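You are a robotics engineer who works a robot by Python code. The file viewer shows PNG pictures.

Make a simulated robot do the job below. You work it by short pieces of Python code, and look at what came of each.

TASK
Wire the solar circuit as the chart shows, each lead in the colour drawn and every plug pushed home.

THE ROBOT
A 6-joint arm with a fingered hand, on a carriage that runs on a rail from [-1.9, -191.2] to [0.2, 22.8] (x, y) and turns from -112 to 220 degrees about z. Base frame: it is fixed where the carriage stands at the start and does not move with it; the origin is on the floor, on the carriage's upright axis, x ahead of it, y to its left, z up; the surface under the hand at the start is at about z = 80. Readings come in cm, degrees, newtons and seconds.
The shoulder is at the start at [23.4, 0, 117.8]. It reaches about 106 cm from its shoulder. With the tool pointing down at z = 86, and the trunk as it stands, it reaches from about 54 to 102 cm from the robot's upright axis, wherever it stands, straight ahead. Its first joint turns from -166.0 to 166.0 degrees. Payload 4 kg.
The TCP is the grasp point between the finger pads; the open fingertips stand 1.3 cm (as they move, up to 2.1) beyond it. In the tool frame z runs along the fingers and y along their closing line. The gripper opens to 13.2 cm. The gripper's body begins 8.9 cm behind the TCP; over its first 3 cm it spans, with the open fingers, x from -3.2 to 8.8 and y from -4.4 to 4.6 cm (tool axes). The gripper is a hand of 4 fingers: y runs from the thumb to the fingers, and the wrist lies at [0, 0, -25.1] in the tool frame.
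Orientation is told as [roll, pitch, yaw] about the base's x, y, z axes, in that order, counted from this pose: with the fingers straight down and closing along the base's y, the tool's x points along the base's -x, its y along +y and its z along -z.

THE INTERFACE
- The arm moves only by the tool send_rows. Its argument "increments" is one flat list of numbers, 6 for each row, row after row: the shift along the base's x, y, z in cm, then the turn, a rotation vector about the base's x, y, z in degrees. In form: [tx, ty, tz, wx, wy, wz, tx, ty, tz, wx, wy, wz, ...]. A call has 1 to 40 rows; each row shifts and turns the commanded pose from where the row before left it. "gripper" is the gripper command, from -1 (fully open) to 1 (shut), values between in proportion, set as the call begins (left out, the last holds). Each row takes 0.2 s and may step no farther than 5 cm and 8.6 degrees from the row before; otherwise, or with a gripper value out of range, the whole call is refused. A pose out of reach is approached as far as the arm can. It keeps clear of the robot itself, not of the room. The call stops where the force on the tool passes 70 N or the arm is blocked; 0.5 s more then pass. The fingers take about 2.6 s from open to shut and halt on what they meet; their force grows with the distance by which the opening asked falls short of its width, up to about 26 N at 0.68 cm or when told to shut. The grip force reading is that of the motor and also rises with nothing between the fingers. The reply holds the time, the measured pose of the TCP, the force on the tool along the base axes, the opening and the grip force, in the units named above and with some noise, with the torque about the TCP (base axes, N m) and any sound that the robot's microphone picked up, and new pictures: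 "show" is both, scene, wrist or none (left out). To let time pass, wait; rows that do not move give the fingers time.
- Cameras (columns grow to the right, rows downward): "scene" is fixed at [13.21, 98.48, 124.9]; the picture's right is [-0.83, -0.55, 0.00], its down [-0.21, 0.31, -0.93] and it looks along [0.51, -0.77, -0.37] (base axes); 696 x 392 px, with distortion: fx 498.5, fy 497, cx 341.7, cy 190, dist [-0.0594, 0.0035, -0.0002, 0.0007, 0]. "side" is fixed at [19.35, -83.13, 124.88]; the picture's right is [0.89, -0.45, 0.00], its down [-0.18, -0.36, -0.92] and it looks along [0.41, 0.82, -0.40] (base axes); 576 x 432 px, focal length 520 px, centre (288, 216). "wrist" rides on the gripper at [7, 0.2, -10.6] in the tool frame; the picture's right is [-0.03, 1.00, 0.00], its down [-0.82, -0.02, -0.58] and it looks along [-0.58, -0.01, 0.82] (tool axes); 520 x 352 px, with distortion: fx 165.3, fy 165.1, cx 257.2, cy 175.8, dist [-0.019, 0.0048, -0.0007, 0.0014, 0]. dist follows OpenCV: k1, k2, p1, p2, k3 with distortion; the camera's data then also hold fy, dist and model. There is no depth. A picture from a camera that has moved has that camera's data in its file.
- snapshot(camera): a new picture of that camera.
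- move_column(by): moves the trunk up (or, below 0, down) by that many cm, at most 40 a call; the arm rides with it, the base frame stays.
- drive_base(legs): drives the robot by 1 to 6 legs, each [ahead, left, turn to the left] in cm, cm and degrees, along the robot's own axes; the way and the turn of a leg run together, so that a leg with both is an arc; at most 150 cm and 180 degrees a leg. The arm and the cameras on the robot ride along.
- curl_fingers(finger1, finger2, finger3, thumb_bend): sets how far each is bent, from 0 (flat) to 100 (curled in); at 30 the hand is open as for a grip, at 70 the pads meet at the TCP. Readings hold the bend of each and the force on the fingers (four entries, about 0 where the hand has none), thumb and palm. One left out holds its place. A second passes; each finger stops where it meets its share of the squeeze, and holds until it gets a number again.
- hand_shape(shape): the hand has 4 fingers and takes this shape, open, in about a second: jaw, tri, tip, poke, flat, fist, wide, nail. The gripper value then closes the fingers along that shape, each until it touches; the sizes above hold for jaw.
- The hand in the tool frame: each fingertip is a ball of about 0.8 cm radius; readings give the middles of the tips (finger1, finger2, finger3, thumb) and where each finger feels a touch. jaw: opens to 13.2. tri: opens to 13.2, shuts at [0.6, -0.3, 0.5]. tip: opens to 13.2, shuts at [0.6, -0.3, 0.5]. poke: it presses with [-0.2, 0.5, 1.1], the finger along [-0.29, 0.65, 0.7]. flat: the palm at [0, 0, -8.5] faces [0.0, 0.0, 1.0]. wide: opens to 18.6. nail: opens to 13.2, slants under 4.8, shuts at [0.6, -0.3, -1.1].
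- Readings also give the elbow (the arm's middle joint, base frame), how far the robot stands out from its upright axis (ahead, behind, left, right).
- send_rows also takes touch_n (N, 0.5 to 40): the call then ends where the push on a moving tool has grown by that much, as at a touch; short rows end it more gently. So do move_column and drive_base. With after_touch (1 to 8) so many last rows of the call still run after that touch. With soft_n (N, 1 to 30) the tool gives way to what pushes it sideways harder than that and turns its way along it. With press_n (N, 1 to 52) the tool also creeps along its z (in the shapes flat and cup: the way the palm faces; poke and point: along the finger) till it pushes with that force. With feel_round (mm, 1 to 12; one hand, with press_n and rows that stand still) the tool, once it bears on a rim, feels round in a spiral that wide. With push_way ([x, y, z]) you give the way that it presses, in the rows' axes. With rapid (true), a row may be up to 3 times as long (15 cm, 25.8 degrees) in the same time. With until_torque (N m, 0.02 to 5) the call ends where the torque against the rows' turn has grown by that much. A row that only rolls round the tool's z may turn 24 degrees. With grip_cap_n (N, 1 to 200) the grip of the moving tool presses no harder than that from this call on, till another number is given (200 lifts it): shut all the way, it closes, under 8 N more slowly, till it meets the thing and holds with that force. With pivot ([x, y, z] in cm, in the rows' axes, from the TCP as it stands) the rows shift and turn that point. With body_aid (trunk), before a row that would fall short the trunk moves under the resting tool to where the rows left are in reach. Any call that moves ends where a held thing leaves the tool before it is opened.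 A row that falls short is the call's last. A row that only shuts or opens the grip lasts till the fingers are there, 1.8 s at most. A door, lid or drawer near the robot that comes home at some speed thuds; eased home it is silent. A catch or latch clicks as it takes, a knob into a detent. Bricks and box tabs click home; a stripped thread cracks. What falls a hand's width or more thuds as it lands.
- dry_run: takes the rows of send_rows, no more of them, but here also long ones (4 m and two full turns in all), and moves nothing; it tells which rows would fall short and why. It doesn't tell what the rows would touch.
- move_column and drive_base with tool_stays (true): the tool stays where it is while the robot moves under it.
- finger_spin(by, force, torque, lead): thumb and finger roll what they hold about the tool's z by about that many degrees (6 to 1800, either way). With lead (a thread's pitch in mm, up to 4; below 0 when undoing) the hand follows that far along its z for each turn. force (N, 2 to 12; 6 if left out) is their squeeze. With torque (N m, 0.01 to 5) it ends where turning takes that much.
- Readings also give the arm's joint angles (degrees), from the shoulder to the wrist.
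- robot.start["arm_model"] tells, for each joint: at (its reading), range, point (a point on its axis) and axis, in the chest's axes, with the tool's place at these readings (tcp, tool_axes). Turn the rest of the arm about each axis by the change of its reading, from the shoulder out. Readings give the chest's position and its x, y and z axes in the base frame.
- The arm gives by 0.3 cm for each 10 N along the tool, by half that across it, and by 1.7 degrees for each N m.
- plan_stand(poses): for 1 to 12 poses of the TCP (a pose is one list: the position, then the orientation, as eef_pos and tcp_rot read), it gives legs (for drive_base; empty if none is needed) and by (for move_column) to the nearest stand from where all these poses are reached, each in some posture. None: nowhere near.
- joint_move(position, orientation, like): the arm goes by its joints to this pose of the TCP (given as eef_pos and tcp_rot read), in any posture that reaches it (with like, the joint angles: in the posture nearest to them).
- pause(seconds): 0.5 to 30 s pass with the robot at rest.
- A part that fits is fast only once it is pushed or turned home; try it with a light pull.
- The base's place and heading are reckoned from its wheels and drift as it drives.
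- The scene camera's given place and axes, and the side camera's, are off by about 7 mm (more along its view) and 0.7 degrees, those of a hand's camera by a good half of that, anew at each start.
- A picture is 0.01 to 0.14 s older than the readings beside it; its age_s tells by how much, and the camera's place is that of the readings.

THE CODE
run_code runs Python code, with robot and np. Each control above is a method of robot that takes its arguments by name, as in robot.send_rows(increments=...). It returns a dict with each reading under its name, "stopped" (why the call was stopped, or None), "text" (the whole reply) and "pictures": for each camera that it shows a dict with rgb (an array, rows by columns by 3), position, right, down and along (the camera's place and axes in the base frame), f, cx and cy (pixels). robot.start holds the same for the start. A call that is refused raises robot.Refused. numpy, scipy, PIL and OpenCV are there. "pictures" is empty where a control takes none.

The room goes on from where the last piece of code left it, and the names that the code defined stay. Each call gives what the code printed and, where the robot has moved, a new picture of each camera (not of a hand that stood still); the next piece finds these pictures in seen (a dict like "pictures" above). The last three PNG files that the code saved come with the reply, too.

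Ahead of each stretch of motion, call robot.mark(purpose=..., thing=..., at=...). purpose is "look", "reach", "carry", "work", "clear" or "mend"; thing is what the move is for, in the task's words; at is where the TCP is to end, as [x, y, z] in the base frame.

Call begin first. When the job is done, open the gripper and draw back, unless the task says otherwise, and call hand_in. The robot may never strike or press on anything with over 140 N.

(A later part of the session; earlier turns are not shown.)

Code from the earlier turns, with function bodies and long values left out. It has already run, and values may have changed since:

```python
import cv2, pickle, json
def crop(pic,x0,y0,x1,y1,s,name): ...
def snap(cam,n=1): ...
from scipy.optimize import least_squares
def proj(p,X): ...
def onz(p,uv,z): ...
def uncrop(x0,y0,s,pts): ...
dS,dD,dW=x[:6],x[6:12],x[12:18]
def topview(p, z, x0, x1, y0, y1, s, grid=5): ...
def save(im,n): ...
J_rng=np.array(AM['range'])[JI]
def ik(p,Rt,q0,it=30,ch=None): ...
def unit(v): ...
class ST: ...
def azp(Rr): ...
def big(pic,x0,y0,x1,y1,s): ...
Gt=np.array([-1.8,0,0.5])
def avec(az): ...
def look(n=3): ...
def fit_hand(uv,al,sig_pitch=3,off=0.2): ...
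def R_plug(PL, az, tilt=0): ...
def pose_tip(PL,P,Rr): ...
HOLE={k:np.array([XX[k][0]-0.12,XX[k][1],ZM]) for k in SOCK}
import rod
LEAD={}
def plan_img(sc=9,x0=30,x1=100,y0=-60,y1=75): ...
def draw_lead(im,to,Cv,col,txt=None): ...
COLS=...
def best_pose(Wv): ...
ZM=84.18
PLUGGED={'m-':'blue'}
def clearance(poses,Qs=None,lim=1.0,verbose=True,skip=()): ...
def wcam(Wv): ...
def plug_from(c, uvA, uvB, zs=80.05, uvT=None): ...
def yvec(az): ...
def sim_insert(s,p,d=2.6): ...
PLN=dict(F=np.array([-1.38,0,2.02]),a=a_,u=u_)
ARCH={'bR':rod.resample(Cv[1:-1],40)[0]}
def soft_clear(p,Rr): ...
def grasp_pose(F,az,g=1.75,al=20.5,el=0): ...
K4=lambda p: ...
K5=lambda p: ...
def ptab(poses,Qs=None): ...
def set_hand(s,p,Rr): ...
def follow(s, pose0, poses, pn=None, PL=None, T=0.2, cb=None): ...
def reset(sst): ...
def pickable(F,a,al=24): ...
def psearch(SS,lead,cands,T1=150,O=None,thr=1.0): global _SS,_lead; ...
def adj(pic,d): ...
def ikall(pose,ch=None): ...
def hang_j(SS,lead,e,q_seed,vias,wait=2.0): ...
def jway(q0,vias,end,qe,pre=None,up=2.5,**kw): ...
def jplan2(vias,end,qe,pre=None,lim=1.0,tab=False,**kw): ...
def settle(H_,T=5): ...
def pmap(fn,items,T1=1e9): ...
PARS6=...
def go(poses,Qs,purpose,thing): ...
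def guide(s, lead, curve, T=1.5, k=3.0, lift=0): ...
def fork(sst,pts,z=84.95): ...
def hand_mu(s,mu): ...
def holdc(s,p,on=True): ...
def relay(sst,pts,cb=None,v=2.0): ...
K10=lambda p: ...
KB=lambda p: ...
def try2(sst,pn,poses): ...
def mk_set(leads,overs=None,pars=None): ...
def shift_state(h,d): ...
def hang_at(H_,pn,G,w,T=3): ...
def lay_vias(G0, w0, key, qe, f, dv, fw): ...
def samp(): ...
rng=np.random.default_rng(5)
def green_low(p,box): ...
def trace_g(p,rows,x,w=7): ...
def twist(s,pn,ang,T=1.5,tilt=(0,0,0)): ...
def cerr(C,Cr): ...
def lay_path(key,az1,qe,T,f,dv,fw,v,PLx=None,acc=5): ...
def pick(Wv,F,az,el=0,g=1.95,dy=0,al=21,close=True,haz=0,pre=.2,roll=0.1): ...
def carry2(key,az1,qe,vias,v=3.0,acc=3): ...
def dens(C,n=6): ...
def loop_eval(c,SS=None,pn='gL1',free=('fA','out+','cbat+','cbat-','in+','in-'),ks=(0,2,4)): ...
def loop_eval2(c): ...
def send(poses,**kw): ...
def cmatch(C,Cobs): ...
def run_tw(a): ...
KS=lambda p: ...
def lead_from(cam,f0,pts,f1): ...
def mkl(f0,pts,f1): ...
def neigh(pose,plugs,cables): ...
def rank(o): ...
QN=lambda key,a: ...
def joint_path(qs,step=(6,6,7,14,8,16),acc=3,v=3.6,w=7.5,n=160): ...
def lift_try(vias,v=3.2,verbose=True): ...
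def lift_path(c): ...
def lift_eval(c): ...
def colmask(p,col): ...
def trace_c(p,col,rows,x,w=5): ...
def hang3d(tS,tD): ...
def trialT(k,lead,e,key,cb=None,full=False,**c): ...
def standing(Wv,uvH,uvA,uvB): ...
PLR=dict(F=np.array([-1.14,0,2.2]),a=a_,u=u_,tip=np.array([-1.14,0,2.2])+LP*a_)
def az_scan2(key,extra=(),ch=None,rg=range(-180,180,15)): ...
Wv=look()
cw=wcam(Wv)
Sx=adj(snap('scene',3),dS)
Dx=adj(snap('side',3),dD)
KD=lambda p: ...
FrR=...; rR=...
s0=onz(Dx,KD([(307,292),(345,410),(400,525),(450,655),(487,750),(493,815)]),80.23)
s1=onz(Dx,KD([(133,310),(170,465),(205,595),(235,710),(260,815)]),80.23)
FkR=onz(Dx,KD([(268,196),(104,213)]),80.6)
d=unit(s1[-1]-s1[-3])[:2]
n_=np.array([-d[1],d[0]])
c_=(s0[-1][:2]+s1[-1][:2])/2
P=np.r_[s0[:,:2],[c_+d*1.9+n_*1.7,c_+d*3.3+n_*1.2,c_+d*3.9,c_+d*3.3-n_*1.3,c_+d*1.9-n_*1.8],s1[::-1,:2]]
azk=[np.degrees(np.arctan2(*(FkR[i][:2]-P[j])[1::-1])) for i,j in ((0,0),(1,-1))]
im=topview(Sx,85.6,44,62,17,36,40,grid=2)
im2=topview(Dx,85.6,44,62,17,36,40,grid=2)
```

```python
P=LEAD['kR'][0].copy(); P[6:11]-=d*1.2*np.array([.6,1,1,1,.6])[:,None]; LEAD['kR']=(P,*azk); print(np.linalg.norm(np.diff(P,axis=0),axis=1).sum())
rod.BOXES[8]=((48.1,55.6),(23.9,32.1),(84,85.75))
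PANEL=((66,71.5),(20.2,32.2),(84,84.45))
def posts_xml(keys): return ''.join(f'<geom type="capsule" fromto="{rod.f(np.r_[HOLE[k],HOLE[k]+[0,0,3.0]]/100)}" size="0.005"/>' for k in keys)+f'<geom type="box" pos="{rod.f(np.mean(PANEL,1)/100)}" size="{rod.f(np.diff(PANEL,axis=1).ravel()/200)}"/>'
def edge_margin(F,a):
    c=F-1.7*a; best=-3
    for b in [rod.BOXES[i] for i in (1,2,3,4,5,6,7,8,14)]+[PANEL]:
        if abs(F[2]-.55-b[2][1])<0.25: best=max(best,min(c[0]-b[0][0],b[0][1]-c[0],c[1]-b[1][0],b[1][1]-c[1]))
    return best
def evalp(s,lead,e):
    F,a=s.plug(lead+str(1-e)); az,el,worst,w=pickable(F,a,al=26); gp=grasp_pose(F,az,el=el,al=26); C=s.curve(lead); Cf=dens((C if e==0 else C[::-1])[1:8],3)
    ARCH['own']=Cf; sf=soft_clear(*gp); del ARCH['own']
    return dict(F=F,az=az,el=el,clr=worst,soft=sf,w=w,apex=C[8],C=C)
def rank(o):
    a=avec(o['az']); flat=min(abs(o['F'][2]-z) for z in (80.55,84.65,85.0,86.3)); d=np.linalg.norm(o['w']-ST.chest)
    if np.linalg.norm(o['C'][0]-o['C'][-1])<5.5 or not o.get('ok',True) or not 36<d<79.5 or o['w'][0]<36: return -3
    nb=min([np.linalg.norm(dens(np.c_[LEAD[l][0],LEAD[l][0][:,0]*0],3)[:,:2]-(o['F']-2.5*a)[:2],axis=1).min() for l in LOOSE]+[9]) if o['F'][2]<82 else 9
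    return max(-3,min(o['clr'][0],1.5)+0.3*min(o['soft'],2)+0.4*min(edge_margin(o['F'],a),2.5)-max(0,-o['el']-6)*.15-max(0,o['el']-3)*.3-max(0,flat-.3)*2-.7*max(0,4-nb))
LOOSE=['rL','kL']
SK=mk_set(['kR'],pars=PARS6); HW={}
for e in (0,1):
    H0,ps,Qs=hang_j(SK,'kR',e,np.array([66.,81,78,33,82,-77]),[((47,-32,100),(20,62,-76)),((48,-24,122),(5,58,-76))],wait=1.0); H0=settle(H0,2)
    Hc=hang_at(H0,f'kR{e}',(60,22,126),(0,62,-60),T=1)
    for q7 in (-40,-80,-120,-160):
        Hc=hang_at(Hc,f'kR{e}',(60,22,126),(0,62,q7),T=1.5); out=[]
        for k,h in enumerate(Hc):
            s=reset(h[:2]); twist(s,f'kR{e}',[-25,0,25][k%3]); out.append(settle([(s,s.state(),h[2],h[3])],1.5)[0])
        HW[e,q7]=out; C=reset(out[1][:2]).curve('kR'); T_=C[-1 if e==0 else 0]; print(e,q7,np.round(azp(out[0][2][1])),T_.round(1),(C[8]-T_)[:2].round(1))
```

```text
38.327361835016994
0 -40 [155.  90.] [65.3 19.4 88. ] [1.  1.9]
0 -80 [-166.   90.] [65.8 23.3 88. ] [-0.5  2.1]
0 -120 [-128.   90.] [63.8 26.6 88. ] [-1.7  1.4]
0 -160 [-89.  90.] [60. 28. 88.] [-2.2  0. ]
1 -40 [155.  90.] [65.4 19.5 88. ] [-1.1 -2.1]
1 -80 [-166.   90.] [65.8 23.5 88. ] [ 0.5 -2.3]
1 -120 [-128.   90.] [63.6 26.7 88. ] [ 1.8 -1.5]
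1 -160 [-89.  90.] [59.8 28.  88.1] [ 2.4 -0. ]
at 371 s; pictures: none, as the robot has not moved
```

```python
QN=lambda key,a,b=1: ikall(pose_tip(PLN,HOLE[key]+[0,0,1],R_plug(PLN,a)))[b].round(0).tolist()
def trialH(k,lead,e,key,az1,qe,hw,T,f,dv,fw,v,cb=None,full=False):
    h=HW[e,hw][k]; s=reset(h[:2]); tip=s.curve(lead)[-1 if e==0 else 0]; h=shift_state(h,np.array(T)-tip); s=reset(h[:2]); pn=lead+str(e)
    end=pose_tip(PLN,HOLE[key]+[0,0,1.0],R_plug(PLN,az1)); G0=h[2][0]+h[2][1]@Gt
    poses,Qs=jway(h[3],lay_vias(G0,h[3][3:],key,qe,f,dv,fw),end,qe,v=v)
    follow(s,h[2],poses,pn,cb=cb); s.wait(.4)
    set_hand(s,[0,0,200],np.eye(3)); sim_insert(s,pn)
    PLUGGED[key]='x'; o=evalp(s,lead,e); del PLUGGED[key]; o['n']=len(poses); o['q4']=Qs[:,2].max(); return o
trial=trialH
optsK=[('bat-',-90,QN('bat-',-90))]*4+[('cbat-',a,QN('cbat-',a)) for a in (90,120,-90)]
print(optsK)
def sampT():
    u=rng.random()
    if u<.3: return [rng.uniform(69.5,71.5),rng.uniform(8,12.5),85.5]
    if u<.65: return [rng.uniform(66.8,70.8),rng.uniform(21.5,31),85.8]
    return [rng.uniform(45,51),rng.uniform(39,47),81.5]
cands=[]
for i in range(1500):
    key,az1,qe=optsK[rng.integers(len(optsK))]; T=sampT()
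    dv=rng.normal(0,2.5,(2,3))+([[0,6,-2],[0,5,-1]] if T[2]<82 else 0)
    cands.append(dict(e=int(rng.integers(2)),key=key,az1=az1,qe=qe,hw=int(rng.choice([-40,-80,-120,-160])),T=np.round(T,1).tolist(),f=[.3,.7],dv=dv.round(1).tolist(),fw=[round(rng.uniform(.15,.45),1),round(rng.uniform(.55,.9),1)],v=round(rng.uniform(2.2,2.6),1)))
OK_=psearch(list(range(6)),'kR',cands,T1=175,thr=1.5)
def showS(R_,n=10,box=(38,85,-10,65),sc=12):
    im,to=plan_img(sc,*box)
    for i,(sc_,c,os_,nn) in enumerate(R_[:n]):
        Fs=np.array([o['F'] for o in os_]); print(i,'%.2f'%sc_,{k:v for k,v in c.items() if k not in('qe','f')},nn,'\n     F',Fs.mean(0).round(1),Fs.std(0)[:2].round(1),'az',[int(o['az']) for o in os_],'clr',min(o['clr'] for o in os_),'soft %.1f'%min(o['soft'] for o in os_))
        if i<4:
            for o in os_[:3]: draw_lead(im,to,o['C'][::(1 if c['e']==0 else -1)],(list(COLS)+[(200,120,0)])[i])
    save(im,'a.png')
showS(OK_)
```

```text
[('bat-', -90, [-12.0, 48.0, 141.0, -58.0, -24.0, -112.0]), ('bat-', -90, [-12.0, 48.0, 141.0, -58.0, -24.0, -112.0]), ('bat-', -90, [-12.0, 48.0, 141.0, -58.0, -24.0, -112.0]), ('bat-', -90, [-12.0, 48.0, 141.0, -58.0, -24.0, -112.0]), ('cbat-', 90, [-34.0, 48.0, 132.0, 123.0, -20.0, -89.0]), ('cbat-', 120, [-37.0, 48.0, 140.0, 76.0, -21.0, -67.0]), ('cbat-', -90, [0.0, 48.0, 142.0, -65.0, -23.0, -117.0])]
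178 tried; all good 52
0 3.90 {'e': 0, 'key': 'bat-', 'az1': -90, 'hw': -80, 'T': [69.9, 9.8, 85.5], 'dv': [[4.2, -0.6, 1.8], [-2.0, -1.5, -0.7]], 'fw': [0.4, 0.9], 'v': 2.5} 21 
     F [68.6 11.9 84.6] [0.7 0.4] az [-48, -51, -51, -54, -51, -49] clr (1.97, 'box9') soft 1.1
1 3.89 {'e': 0, 'key': 'bat-', 'az1': -90, 'hw': -120, 'T': [70.4, 10.2, 85.5], 'dv': [[1.2, 1.4, -0.4], [-2.1, 1.2, -4.4]], 'fw': [0.3, 0.6], 'v': 2.4} 22 
     F [68.9 12.3 84.6] [0.7 0.4] az [-50, -50, -49, -57, -50, -46] clr (2.38, 'box9') soft 1.2
2 3.88 {'e': 0, 'key': 'bat-', 'az1': -90, 'hw': -80, 'T': [71.2, 9.2, 85.5], 'dv': [[-3.0, -2.6, 2.5], [0.8, 0.5, -2.4]], 'fw': [0.4, 0.8], 'v': 2.5} 21 
     F [68.9 11.4 84.6] [0.6 0.6] az [-52, -52, -53, -55, -51, -48] clr (1.52, 'box9') soft 1.1
3 3.86 {'e': 0, 'key': 'bat-', 'az1': -90, 'hw': -80, 'T': [71.2, 9.1, 85.5], 'dv': [[-3.3, -1.0, -0.9], [1.4, 4.1, 3.6]], 'fw': [0.3, 0.6], 'v': 2.4} 21 
     F [69.2 11.6 84.6] [0.9 0.8] az [-53, -50, -56, -57, -50, -47] clr (1.99, 'box9') soft 1.0
4 3.84 {'e': 0, 'key': 'bat-', 'az1': -90, 'hw': -80, 'T': [70.4, 8.9, 85.5], 'dv': [[0.8, -2.9, 0.2], [0.1, 0.6, 2.3]], 'fw': [0.2, 0.8], 'v': 2.2} 22 
     F [68.8 11.1 84.6] [0.9 0.6] az [-48, -53, -51, -59, -50, -49] clr (1.59, 'box9') soft 1.0
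5 3.83 {'e': 0, 'key': 'bat-', 'az1': -90, 'hw': -160, 'T': [70.5, 9.5, 85.5], 'dv': [[-1.8, 1.8, -2.8], [3.6, -2.9, -3.5]], 'fw': [0.2, 0.8], 'v': 2.4} 23 
     F [68.9 11.5 84.6] [0.5 0.5] az [-50, -49, -53, -55, -51, -46] clr (1.66, 'box9') soft 1.1
6 3.82 {'e': 0, 'key': 'bat-', 'az1': -90, 'hw': -80, 'T': [66.9, 24.3, 85.8], 'dv': [[0.0, 2.6, -0.6], [-3.9, 4.5, 2.5]], 'fw': [0.4, 0.6], 'v': 2.3} 21 
     F [65.5 25.5 84.6] [0.1 0.2] az [-35, -34, -42, -30, -41, -38] clr (1.01, 'box8') soft 2.8
7 3.80 {'e': 1, 'key': 'cbat-', 'az1': 120, 'hw': -80, 'T': [69.2, 30.8, 85.8], 'dv': [[2.8, 2.0, -1.6], [1.5, -1.0, 0.6]], 'fw': [0.3, 0.8], 'v': 2.3} 21 
     F [69.6 28.5 85. ] [0.3 0.5] az [57, 53, 53, 63, 61, 58] clr (4.9, 'box8') soft 0.9
8 3.78 {'e': 1, 'key': 'bat-', 'az1': -90, 'hw': -80, 'T': [69.5, 9.0, 85.5], 'dv': [[0.5, 4.7, 0.1], [-3.8, 0.2, 0.9]], 'fw': [0.4, 0.7], 'v': 2.6} 20 
     F [68.1 11.7 84.6] [1.1 0.2] az [-48, -54, -50, -53, -48, -49] clr (1.81, 'box9') soft 0.4
9 3.74 {'e': 0, 'key': 'bat-', 'az1': -90, 'hw': -40, 'T': [71.3, 10.0, 85.5], 'dv': [[0.7, -2.1, 1.0], [-0.4, -3.5, -2.9]], 'fw': [0.3, 0.6], 'v': 2.3} 22 
     F [70.7 12.1 84.6] [1.3 0.6] az [-46, -45, -53, -51, -46, -42] clr (1.59, 'box9') soft 0.6
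at 371 s; pictures: a.png
```

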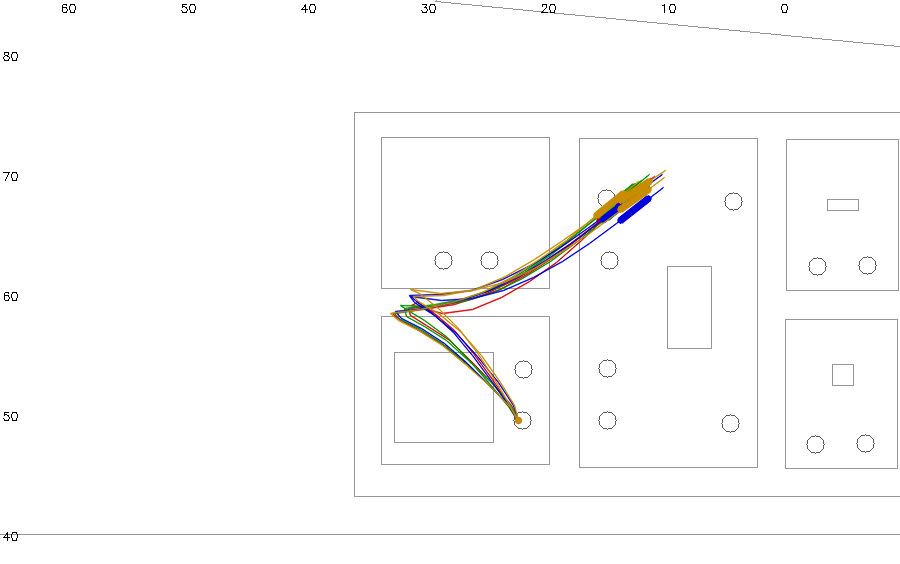

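```python
print(ARCH['bR'][::4].round(1).tolist())
ARCH['b2']=dens(np.array([[48,-7.4,88],[49,-8.5,89.5],[51,-14,87],[52,-20,84.7],[53,-24,83],[55,-22,85],[53,-16,90],[49,-13.6,90.5],[48,-13.5,88]]),3)
hp=grasp_pose(FkR[0],77,g=1.95,al=24); hp=(hp[0]+[0,0,3]+.3*yvec(77),hp[1]); qe=ikall(hp)[0]
poses,Qs=jplan2([((54,-30,95.5),(50,56,-84))],hp,qe,up=3,v=3.6,w=8.2,acc=3,tab=True)
```

```text
[[63.0, -18.2, 87.5], [62.1, -19.5, 90.9], [60.5, -22.7, 92.4], [58.5, -26.0, 92.5], [57.6, -29.7, 91.9], [54.9, -32.1, 91.7], [52.1, -29.9, 92.6], [50.6, -26.3, 93.1], [49.3, -22.7, 92.9], [48.2, -19.5, 91.1], [47.8, -18.1, 87.6]]
rows 14 margin [99. 40. 18. 71. 30. 68.] q6 nearest 0: 11.8 end [ 65.  78.  78.  34.  85. -76.]
close: []
soft [8, 8, 6, 5, 4, 4, 3, 1, 0, 0, 0, 0, 1, 2]
0 [ 65.35 -13.94  99.31] [77. 80.] roll 21 [  26.   33.  129.   91.   14. -103.]
1 [ 64.6  -15.43  98.94] [75. 76.] roll 21 [  29.   34.  129.   88.   17. -101.]
2 [ 63.13 -17.54  98.44] [72. 71.] roll 20 [ 35.  35. 128.  82.  23. -99.]
3 [ 61.64 -19.68  97.95] [69. 66.] roll 19 [ 41.  37. 126.  77.  29. -96.]
4 [ 60.13 -22.04  97.39] [67. 61.] roll 18 [ 46.  39. 123.  71.  35. -93.]
5 [ 58.31 -24.57  96.82] [65. 56.] roll 17 [ 52.  42. 119.  64.  42. -90.]
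6 [ 56.53 -27.28  96.18] [65. 51.] roll 15 [ 57.  46. 114.  57.  49. -87.]
7 [ 54.53 -29.4   95.11] [66. 46.] roll 13 [ 61.  51. 108.  51.  56. -84.]
8 [ 53.11 -29.92  93.24] [68. 41.] roll 10 [ 63.  56. 102.  46.  64. -82.]
9 [ 51.92 -29.83  91.26] [70. 35.] roll 7 [ 64.  62.  96.  42.  71. -80.]
10 [ 50.86 -29.73  89.29] [72. 30.] roll 4 [ 65.  68.  89.  39.  77. -78.]
11 [ 49.78 -29.63  87.06] [76. 26.] roll 1 [ 65.  73.  83.  36.  83. -76.]
12 [ 49.32 -29.58  84.95] [77. 24.] roll 0 [ 65.  77.  79.  35.  85. -76.]
13 [ 49.2  -29.54  83.82] [77. 24.] roll 0 [ 65.  78.  78.  34.  85. -76.]
at 371 s; pictures: none, as the robot has not moved
```

```python
def draw_arch(im,c,x0,y0,s,keys):
    for k in keys:
        for u in proj(c,ARCH[k]): cv2.circle(im,(int((u[0]-x0+.5)*s),int((u[1]-y0+.5)*s)),2,(255,0,255),-1)
    return im
save(draw_arch(big(Dx,200,175,400,305,7),Dx,200,175,7,['bR','b2']),'a.png'); save(draw_arch(big(Sx,390,110,510,200,11),Sx,390,110,11,['bR','b2']),'b.png'); crop(Wv,130,170,290,290,7,'c.png')
```

```text
at 371 s; pictures: a.png, b.png, c.png
```

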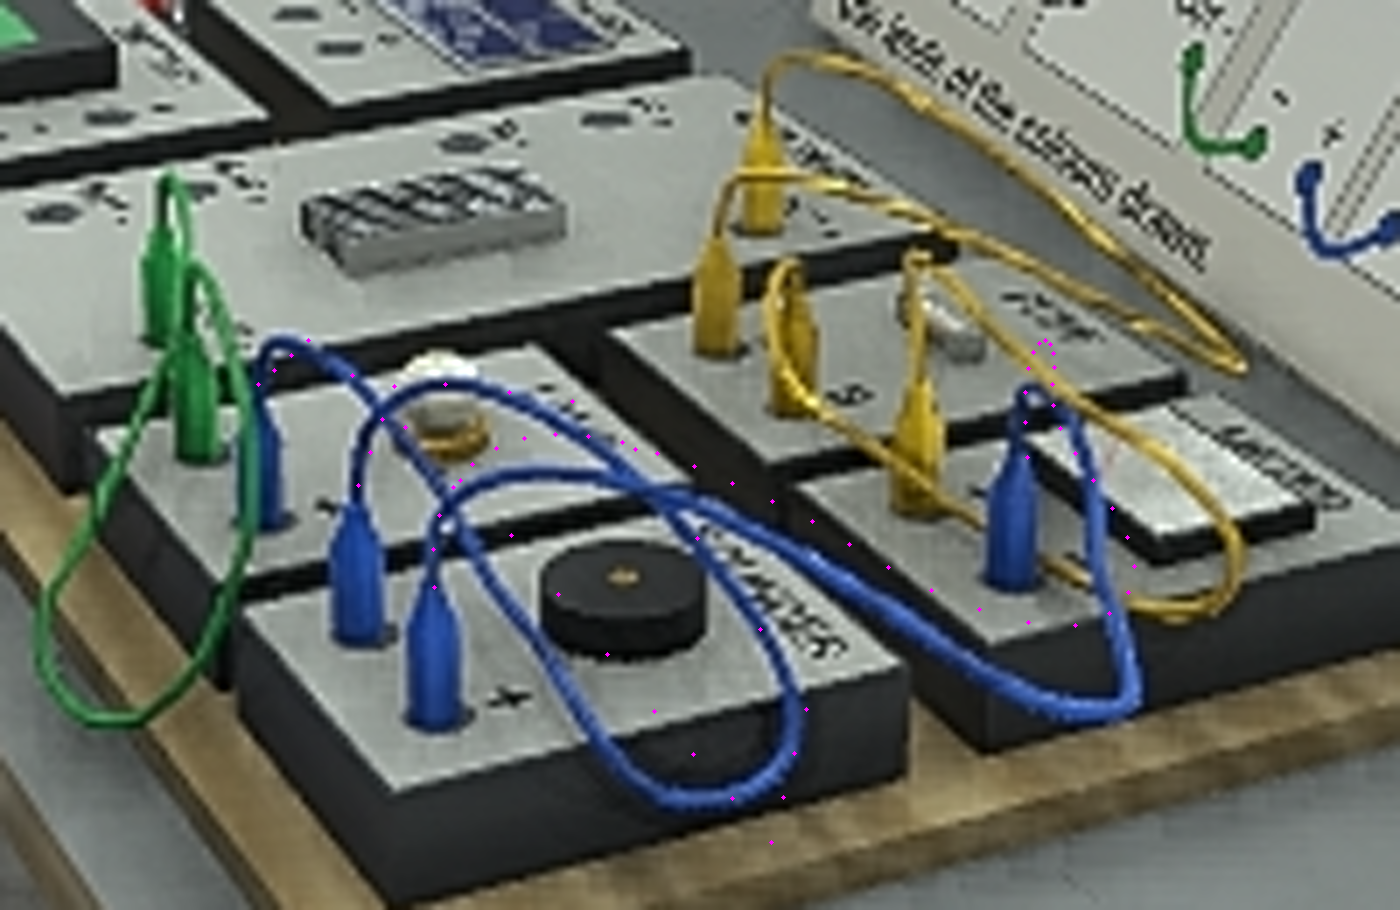

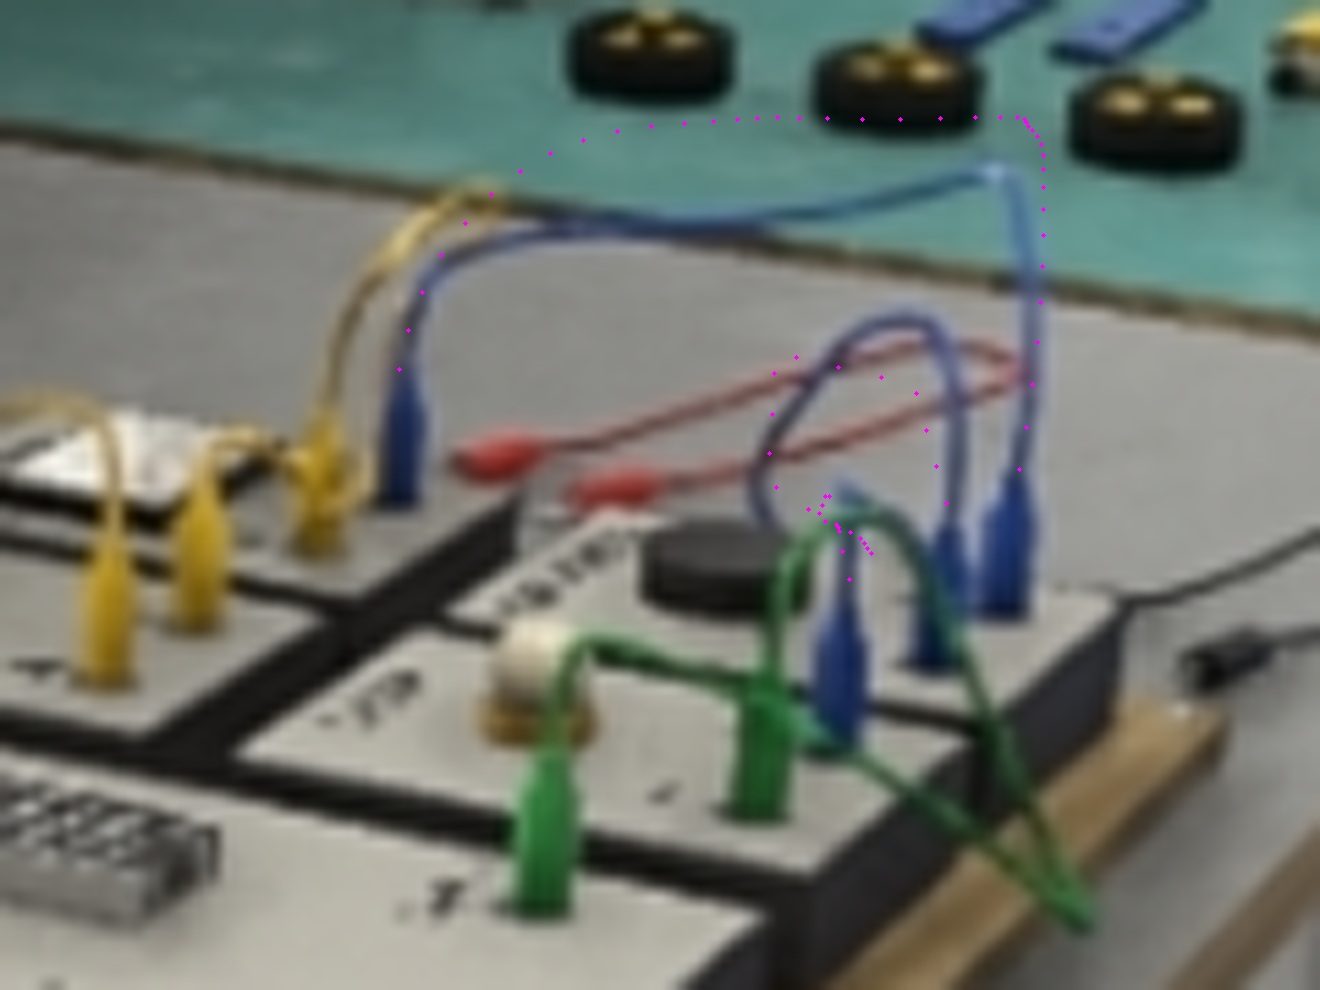

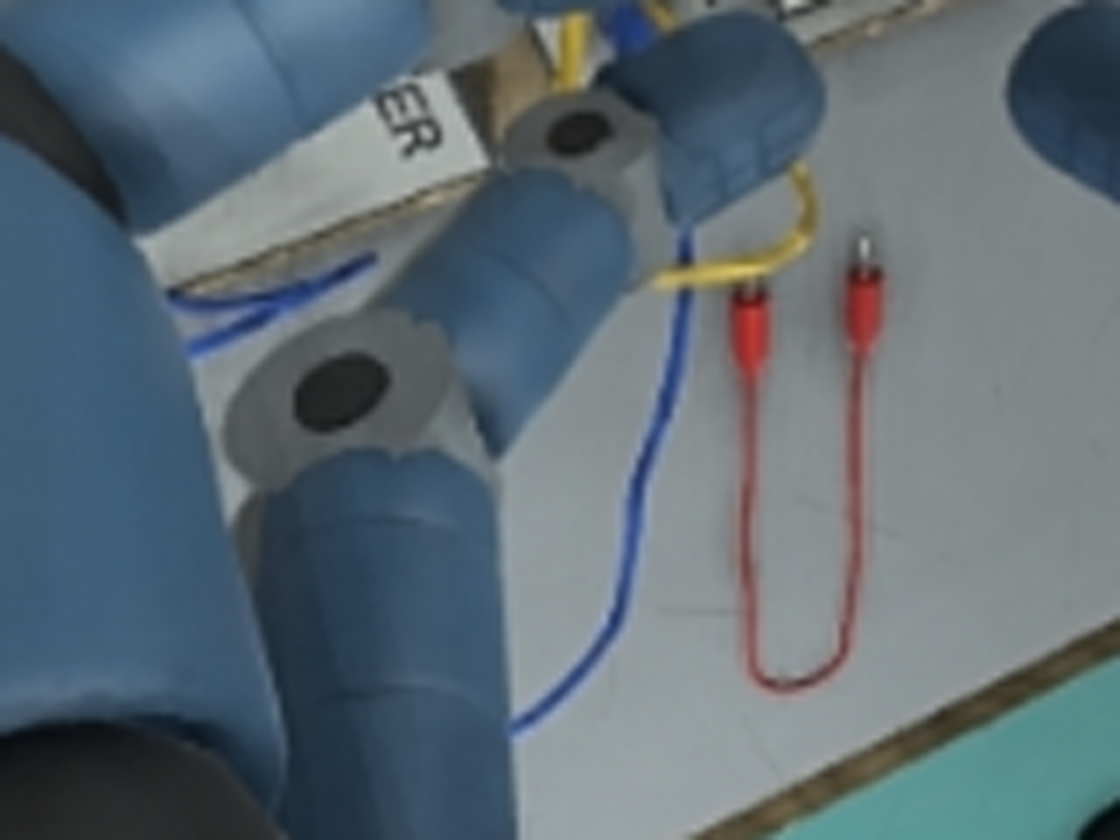

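```python
def fit_curve(C0,obs,wp=.15,ws=.4,fix=(0,-1)):
    C0=np.array(C0,float); free=[i for i in range(len(C0)) if i not in [f%len(C0) for f in fix]]
    def res(x):
        C=C0.copy(); C[free]=x.reshape(-1,3); Cd=dens(C,12); out=[]
        for cam,P in obs: out+=list(np.linalg.norm(P[:,None]-proj(cam,Cd)[None],axis=2).min(1))
        return np.r_[out,wp*(C-C0).ravel(),ws*np.diff(C,2,axis=0).ravel()]
    s_=least_squares(res,C0[free].ravel()); C=C0.copy(); C[free]=s_.x.reshape(-1,3); return C
C0=ARCH['bR'][::4].copy(); C0[2:8,2]-=[1.5,2.5,2.8,2.8,2,1]
Cb=fit_curve(C0,[(Dx,uncrop(200,175,7,[(1018,450),(1030,392),(1075,420),(1100,540),(1125,660),(1115,708),(1060,705),(960,660),(820,565),(680,497),(560,472),(470,487),(437,540)])),(Sx,uncrop(390,110,11,[(403,360),(420,290),(480,245),(600,223),(750,220),(900,195),(995,172),(1022,230),(1030,350)]))])
print(Cb.round(1).tolist()); ARCH['bR']=dens(Cb,4)
poses,Qs=jplan2([((55,-28,97),(52,52,-86)),((47.5,-35,92),(35,72,-78))],hp,qe,up=1.2,v=3.6,w=8.2,acc=3,tab=True); print([round(soft_clear(*p),1) for p in poses],soft_clear(hp[0]-[0,0,3],hp[1]))
```

```text
[[63.0, -18.2, 87.5], [62.6, -18.8, 89.7], [61.5, -22.2, 90.4], [59.3, -26.6, 89.7], [57.3, -30.5, 89.3], [55.5, -32.4, 89.6], [52.9, -30.5, 90.9], [51.0, -25.8, 92.3], [49.3, -21.8, 91.6], [48.4, -19.2, 91.4], [47.8, -18.1, 87.6]]
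rows 14 margin [96. 40. 18. 71. 30. 68.] q6 nearest 0: 11.8 end [ 65.  78.  78.  34.  85. -76.]
close: []
soft [8, 8, 8, 7, 7, 6, 4, 3, 4, 4, 3, 1, 1, 1]
0 [ 65.31 -13.96  99.36] [77. 80.] roll 21 [  26.   33.  129.   91.   14. -103.]
1 [ 64.45 -15.48  99.09] [75. 76.] roll 21 [  30.   33.  129.   87.   18. -101.]
2 [ 62.87 -17.63  98.73] [72. 71.] roll 20 [ 36.  35. 128.  81.  24. -99.]
3 [ 61.32 -19.9   98.36] [70. 65.] roll 19 [ 42.  36. 126.  75.  30. -96.]
4 [ 59.56 -22.35  97.96] [68. 60.] roll 18 [ 48.  39. 123.  68.  37. -93.]
5 [ 57.64 -25.12  97.52] [68. 55.] roll 17 [ 53.  42. 118.  60.  44. -89.]
6 [ 55.55 -27.82  96.83] [68. 50.] roll 15 [ 58.  46. 112.  53.  51. -86.]
7 [ 53.49 -30.35  95.54] [69. 46.] roll 12 [ 62.  51. 106.  47.  58. -84.]
8 [ 51.2  -32.55  93.98] [70. 43.] roll 10 [ 65.  55.  99.  41.  64. -81.]
9 [ 48.76 -34.07  92.07] [71. 39.] roll 7 [ 68.  61.  93.  37.  71. -79.]
10 [ 48.39 -33.22  89.53] [73. 34.] roll 4 [ 68.  67.  87.  35.  77. -77.]
11 [ 48.93 -31.26  86.87] [75. 28.] roll 2 [ 66.  73.  83.  35.  82. -76.]
12 [ 49.15 -30.06  84.91] [76. 25.] roll 0 [ 65.  77.  79.  34.  84. -76.]
13 [ 49.2  -29.54  83.82] [77. 24.] roll 0 [ 65.  78.  78.  34.  85. -76.]
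[8.5, 8.3, 7.9, 7.3, 7.0, 5.6, 4.0, 3.0, 3.5, 4.2, 3.5, 0.9, 0.7, 1.1] 3.1187670524919997
at 371 s; pictures: none, as the robot has not moved
```

```python
poses,Qs=jplan2([((55,-28,97),(52,52,-86)),((47,-35.5,90),(34,75,-78))],hp,qe,up=0.4,v=3.6,w=8.2,acc=3); print([round(soft_clear(*p),1) for p in poses])
r=go(poses,Qs,'reach','first plug of the right-hand black lead')
Wv=look(); crop(Wv,225,135,305,225,12,'a.png')
```

```text
rows 14 margin [95. 40. 18. 71. 30. 68.] q6 nearest 0: 11.8 end [ 65.  78.  78.  34.  85. -76.]
close: []
soft [8, 8, 8, 7, 7, 6, 4, 3, 3, 4, 5, 2, 1, 1]
[8.5, 8.3, 7.9, 7.3, 7.0, 5.6, 3.9, 2.6, 2.8, 3.9, 4.6, 1.7, 1.0, 1.1]
dry: every row is in reach
fingertips at the last pose, as now bent (base frame): [[50.9, -30.1, 87.9], [50.9, -29.9, 83.8], [47.4, -29.1, 83.8], [47.2, -29.1, 87.8]]
t 374.2 stop None pos [49.17, -29.23, 85.44] rot [-0.6, 65.9, -103.6] F [0.3, 0.0, 0.2] w 2.34 g 0.1 ff [0.1, 0.1, 0.0, 0.0, 0.0, 0.0] q [65.3, 78.5, 0.0, 77.8, 34.2, 85.2, -75.4]
   err [-0.1   0.04 -0.23] [-0.04  0.26 -0.05]
at 374 s; pictures: scene, wrist, side, a.png
```

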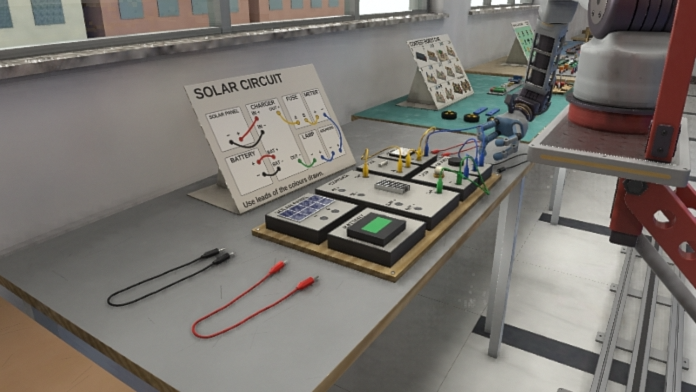

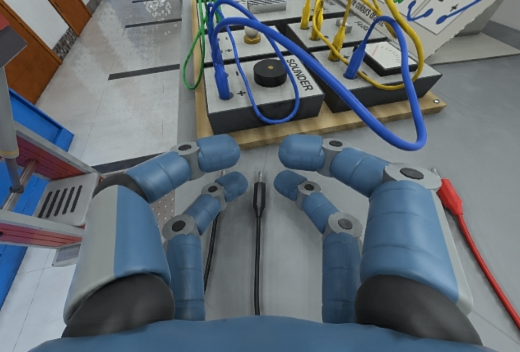

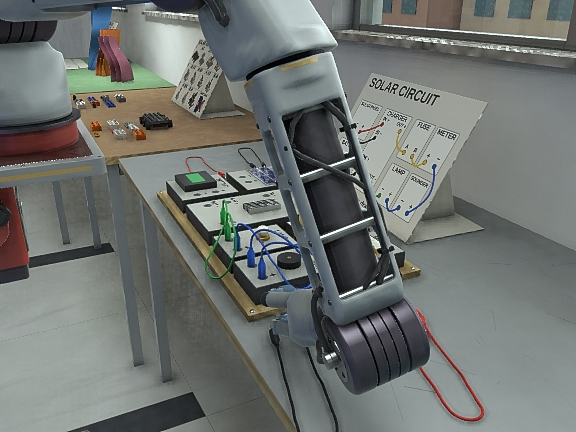

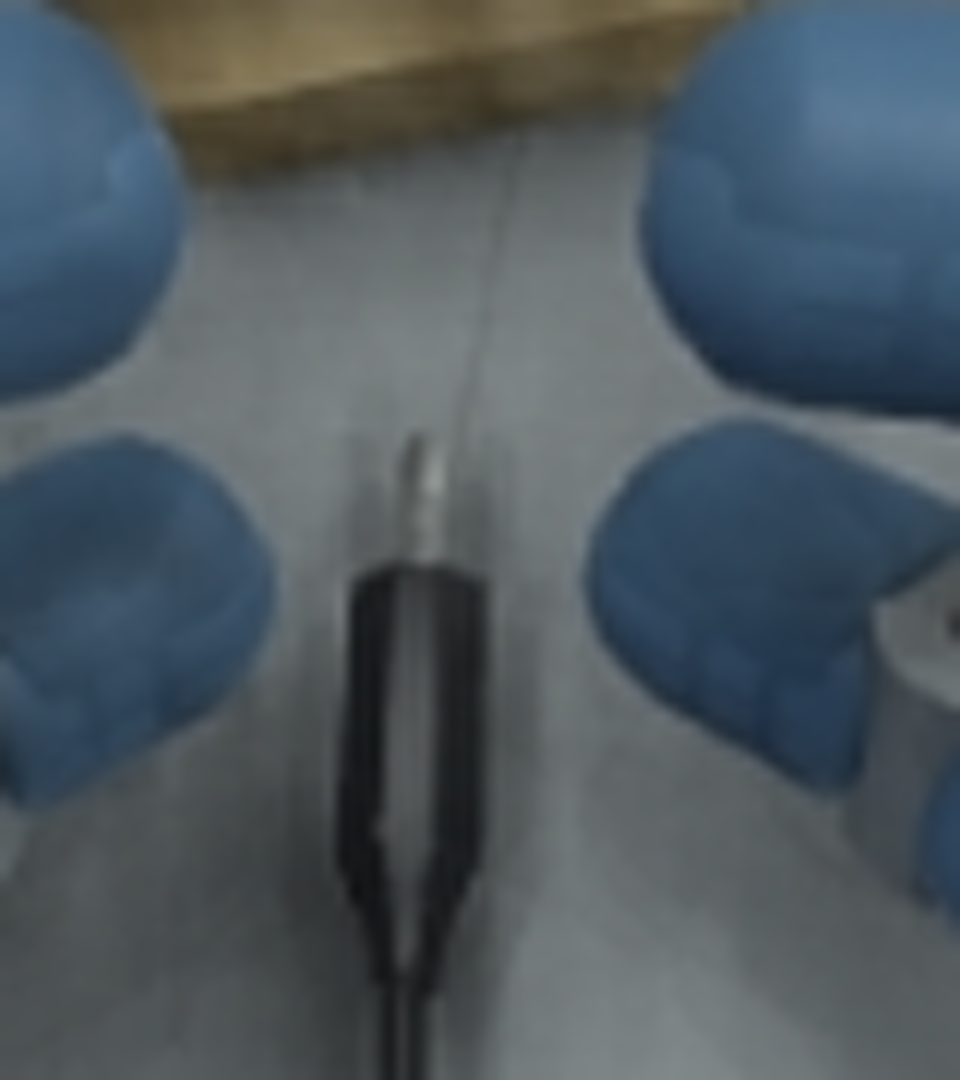

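```python
cw=wcam(Wv)
Fq,azq=plug_from(cw,K4([(419,565)]),K4([(405,992)]),zs=80.05,uvT=K4([(422,432)]))
robot.mark(purpose='reach',thing='first plug of the right-hand black lead',at=[float(x) for x in grasp_pose(Fq,azq,g=1.95,al=23)[0]])
Wg=pick(Wv,Fq,azq,al=23,dy=0.2)
```

```text
pin 1.60 F [ 49.33 -27.82  80.6 ] az 74.8 len 3.44
close: [(('dist', 'table'), (0.07, 0)), (('tip', 'table'), (0.15, 0))]
t 378.1 stop None pos [49.07, -29.71, 82.66] rot [0.0, 67.0, -105.1] F [-1.1, -1.1, 8.1] w 2.3 g 4.2 ff [0.0, 2.3, 5.8, 0.0, 0.0, 0.1] q [66.3, 82.8, 0.0, 74.0, 35.5, 85.6, -75.6]
   err [-0.07 -0.11  0.56] [-0.1   0.17  0.09]
G [ 49.01 -29.94  80.81] mean [-0.63, -0.31, 6.89] [None, [-2.32, 1.81, 1.5], [-2.35, -1.73, 1.48], None]
curl 75 bend [70.0, 69.0, 67.0, 52.0] ff [0.0, 4.3, 9.7, 0.1, 0.1, 0.0] F [-1.58, 0.52, 5.92] [[1.79, 1.7, -1.34], [-1.76, 1.06, 0.37], [-1.76, -1.32, 0.46], [1.87, -2.0, -1.12]] [None, [-1.78, 0.55, 0.42], [-2.11, -0.89, 0.97], None] None
at 379 s; pictures: scene, wrist, side, a.png
```

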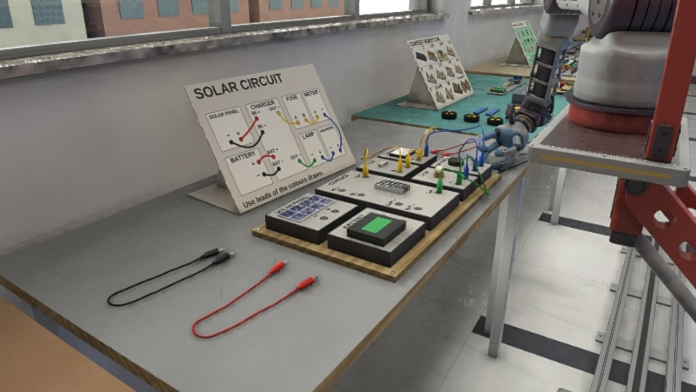

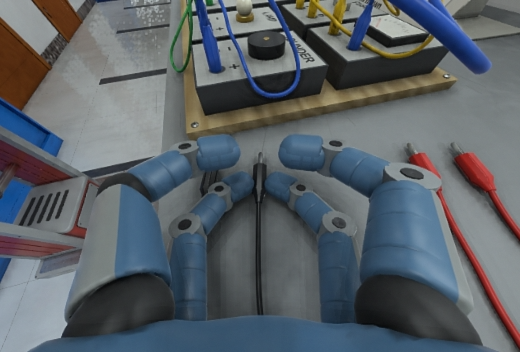

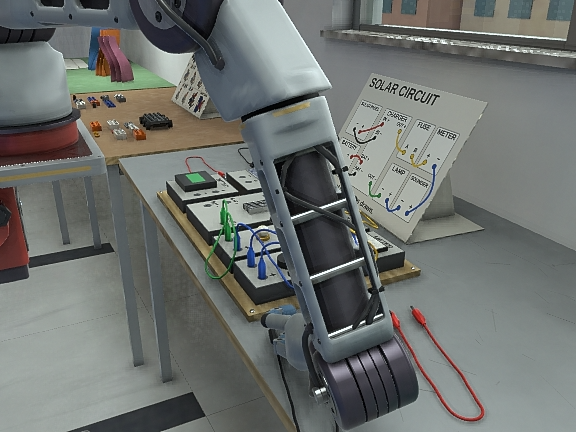

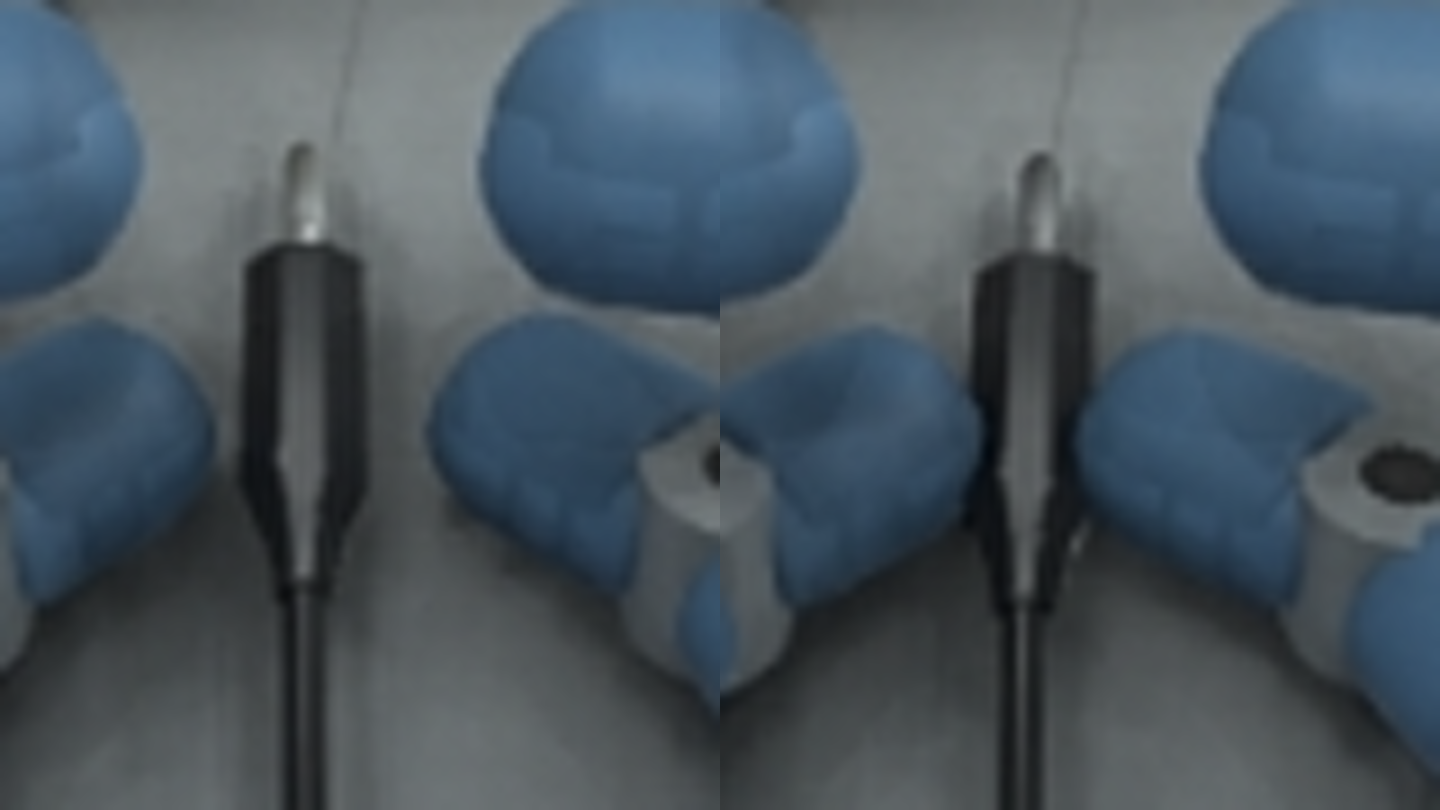

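```python
PL=fit_hand(K5([(1040,152),(1036,254),(1027,495),(1023,603)]),23)
q_now=ik(ST.cp,ST.cR,ST.q,ch=ST.chest)[0]
AP=np.vstack(list(ARCH.values())+[HOLE[k]+np.array([[0,0,1],[0,0,2],[0,0,3.4]]) for k in PLUGGED])
def lift_path(c): return jway(q_now,c['vias'],None,None,pre=(ST.cp+[0,0,2.2],ST.cR),acc=c['acc'],v=c['v'],w=8.2)
def lift_eval(c,SS=None,lead='kR',e=0):
    poses,Qs=lift_path(c); out=[]
    for sst in (SS or SK)[:2]:
        s=reset(sst); s.hold(f'{lead}{e}'); tr=[]; cb=lambda s:tr.append(s.curve(lead)[::(1 if e==0 else -1)].copy())
        follow(s,(ST.cp,ST.cR),poses+[poses[-1]]*5,f'{lead}{e}',cb=cb); tr=np.array(tr); tp=tr[:,-1]; G=np.array([p+R_@Gt-5.4*avec(azp(R_)[0]) for p,R_ in poses+[poses[-1]]*5])
        air=G[:,2]>121; sw=np.linalg.norm((tp-G)[air,:2],axis=1).max()
        Pp=np.vstack([dens(tp,3),dens(tr[:,-2],3),dens(tr[:,-3],3)]); dm=np.linalg.norm(Pp[:,None]-AP[None],axis=2).min()
        out.append((round(dm,1),round(sw,1),round(np.ptp(tp[-5:,:2],axis=0).max(),1)))
    o=np.array(out); sc=min(soft_clear(*p) for p in poses[:10])
    return 3*max(0,3.5-o[:,0].min())+o[:,1].mean()*.6+.5*o[:,2].mean()+.1*len(poses)+3*max(0,1.5-sc),out,len(poses),round(sc,1)
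U_=lambda a,b:round(rng.uniform(a,b),1)
cs=[dict(vias=[([U_(45.5,47),U_(-35,-33),89],(32,76,-78)),([U_(44.5,47),U_(-31,-26),104],(20,66,-76)),([U_(45,47),U_(-25,-22.5),U_(119,122)],(8,60,-72)),([U_(46,52),U_(-24,-17),U_(133,136)],(3,66,U_(-80,-68))),([U_(58,63),U_(3,8),U_(131,135)],(0,68,-80)),((64.4,10,125.5),(0,62,-85))],acc=int(rng.integers(4,8)),v=U_(2.6,3.4)) for i in range(100)]
OL=pmap(lift_eval,cs,T1=130); OL.sort(key=lambda o:o[1][0]); print(len(OL))
for c,o in OL[:4]: print(c,o)
poses,Qs=lift_path(OL[0][0]); ptab(poses[::3],np.r_[[Qs[0]],Qs[1::3]])
```

```text
F [-1.23 -0.11  2.31] pitch 22.9 yaw 2.5 g 1.98 tip [-0.61 -0.05  3.79] res [ 0.28  0.7  -0.29 -0.91 -0.07 -1.91  0.14  1.2   0.36 -0.04]
100
{'vias': [([46.0, -34.9, 89], (32, 76, -78)), ([47.0, -30.2, 104], (20, 66, -76)), ([45.3, -23.0, 120.4], (8, 60, -72)), ([46.3, -23.1, 133.4], (3, 66, -73.1)), ([59.8, 7.2, 133.5], (0, 68, -80)), ((64.4, 10, 125.5), (0, 62, -85))], 'acc': 5, 'v': 3.0} (np.float64(11.94), [(np.float64(2.4), np.float64(4.0), np.float64(5.4)), (np.float64(3.2), np.float64(4.3), np.float64(4.8))], 36, 2.2)
{'vias': [([47.0, -34.0, 89], (32, 76, -78)), ([45.0, -26.4, 104], (20, 66, -76)), ([45.5, -24.2, 121.4], (8, 60, -72)), ([48.7, -23.3, 135.3], (3, 66, -75.2)), ([60.2, 3.3, 134.8], (0, 68, -80)), ((64.4, 10, 125.5), (0, 62, -85))], 'acc': 6, 'v': 3.2} (np.float64(13.85), [(np.float64(1.8), np.float64(4.3), np.float64(5.4)), (np.float64(2.7), np.float64(5.2), np.float64(4.2))], 35, 1.9)
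{'vias': [([47.0, -33.9, 89], (32, 76, -78)), ([45.0, -28.3, 104], (20, 66, -76)), ([45.0, -23.8, 121.8], (8, 60, -72)), ([47.4, -21.8, 133.9], (3, 66, -76.5)), ([60.3, 5.9, 131.1], (0, 68, -80)), ((64.4, 10, 125.5), (0, 62, -85))], 'acc': 4, 'v': 3.1} (np.float64(15.120000000000001), [(np.float64(1.2), np.float64(4.0), np.float64(3.1)), (np.float64(1.8), np.float64(4.9), np.float64(5.9))], 33, 1.8)
{'vias': [([46.3, -34.8, 89], (32, 76, -78)), ([46.5, -30.0, 104], (20, 66, -76)), ([45.1, -24.3, 121.9], (8, 60, -72)), ([46.8, -23.0, 134.1], (3, 66, -70.9)), ([60.4, 6.1, 132.1], (0, 68, -80)), ((64.4, 10, 125.5), (0, 62, -85))], 'acc': 7, 'v': 2.6} (np.float64(15.175), [(np.float64(2.6), np.float64(4.8), np.float64(6.5)), (np.float64(2.0), np.float64(5.7), np.float64(6.8))], 42, 2.1)
0 [ 48.99 -30.04  81.32] [75. 23.] roll 0 [ 66.  82.  74.  35.  86. -76.]
1 [ 47.7  -32.53  85.88] [74. 29.] roll 2 [ 68.  74.  81.  34.  81. -77.]
2 [ 46.44 -33.48  94.05] [80. 42.] roll 4 [ 67.  58.  93.  28.  73. -77.]
3 [ 46.96 -30.77 102.56] [90. 54.] roll 4 [ 61.  42. 104.  21.  67. -76.]
4 [ 46.44 -27.37 110.83] [99. 64.] roll 3 [ 55.  26. 114.  15.  64. -74.]
5 [ 45.61 -23.8  119.12] [107.  78.] roll 3 [ 50.   8. 121.   9.  61. -72.]
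6 [ 46.   -23.15 128.21] [114.  89.] roll 4 [ 47.  -4. 120.   5.  64. -73.]
7 [ 48.53 -18.44 133.42] [126.  95.] roll 4 [ 37. -10. 118.   3.  66. -74.]
8 [ 52.34  -9.9  133.44] [143.  95.] roll 3 [ 23. -11. 119.   2.  67. -76.]
9 [ 56.17  -1.33 133.48] [160.  94.] roll 2 [  8.  -9. 117.   1.  67. -78.]
10 [ 60.16   6.92 132.76] [175.  94.] roll 1 [ -4.  -3. 112.   0.  67. -80.]
11 [ 63.68   9.47 127.07] [-179.   90.] roll 0 [ -7.   6. 111.   0.  63. -84.]
at 379 s; pictures: none, as the robot has not moved
```

```python
c=dict(vias=[([46.0,-34.9,89],(32,76,-78)),([46.5,-30.2,104],(20,66,-76)),([45.0,-23.8,120.4],(8,60,-72)),([46,-23.5,135],(3,64,-73)),([61,9,135.5],(0,66,-80)),((64.3,11,125.3),(0,62,-85))],acc=5,v=3.0)
print(lift_eval(c)); poses,Qs=lift_path(c); print(np.minimum(Qs-J_rng[:,0],J_rng[:,1]-Qs).min(0).round(0)); clearance(poses,Qs,0.3)
r=go(poses,Qs,'carry','right-hand black lead to the charger')
robot.pause(seconds=1.0)
S=adj(snap('scene',2),dS);D=adj(snap('side',2),dD); Wv=look(); crop(Wv,225,135,305,225,12,'b.png')
save(np.hstack([big(S,300,130,380,210,8),big(D,265,130,345,210,8)]),'a.png')
```

```text
(np.float64(9.81), [(np.float64(3.6), np.float64(4.5), np.float64(6.1)), (np.float64(4.1), np.float64(4.7), np.float64(6.9))], 38, 2.2)
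[ 95.  35.  25. 128.  29.  87.]
close: []
dry: every row is in reach
fingertips at the last pose, as now bent (base frame): [[60.6, 12.6, 127.0], [64.2, 12.1, 125.4], [64.4, 9.8, 125.2], [60.9, 8.8, 126.9]]
t 387.5 stop None pos [62.42, 10.88, 125.59] rot [0.0, 0.9, 3.9] F [0.1, -0.1, -0.5] w 2.3 g 5.0 ff [0.0, 4.8, 4.9, 0.0, 0.0, 0.1] q [-8.9, 8.6, 0.0, 110.2, 0.0, 62.1, -84.7]
   err [-0.09  0.   -0.23] [ 0.05  0.15 -0.03]
at 389 s; pictures: scene, wrist, side, b.png, a.png
```

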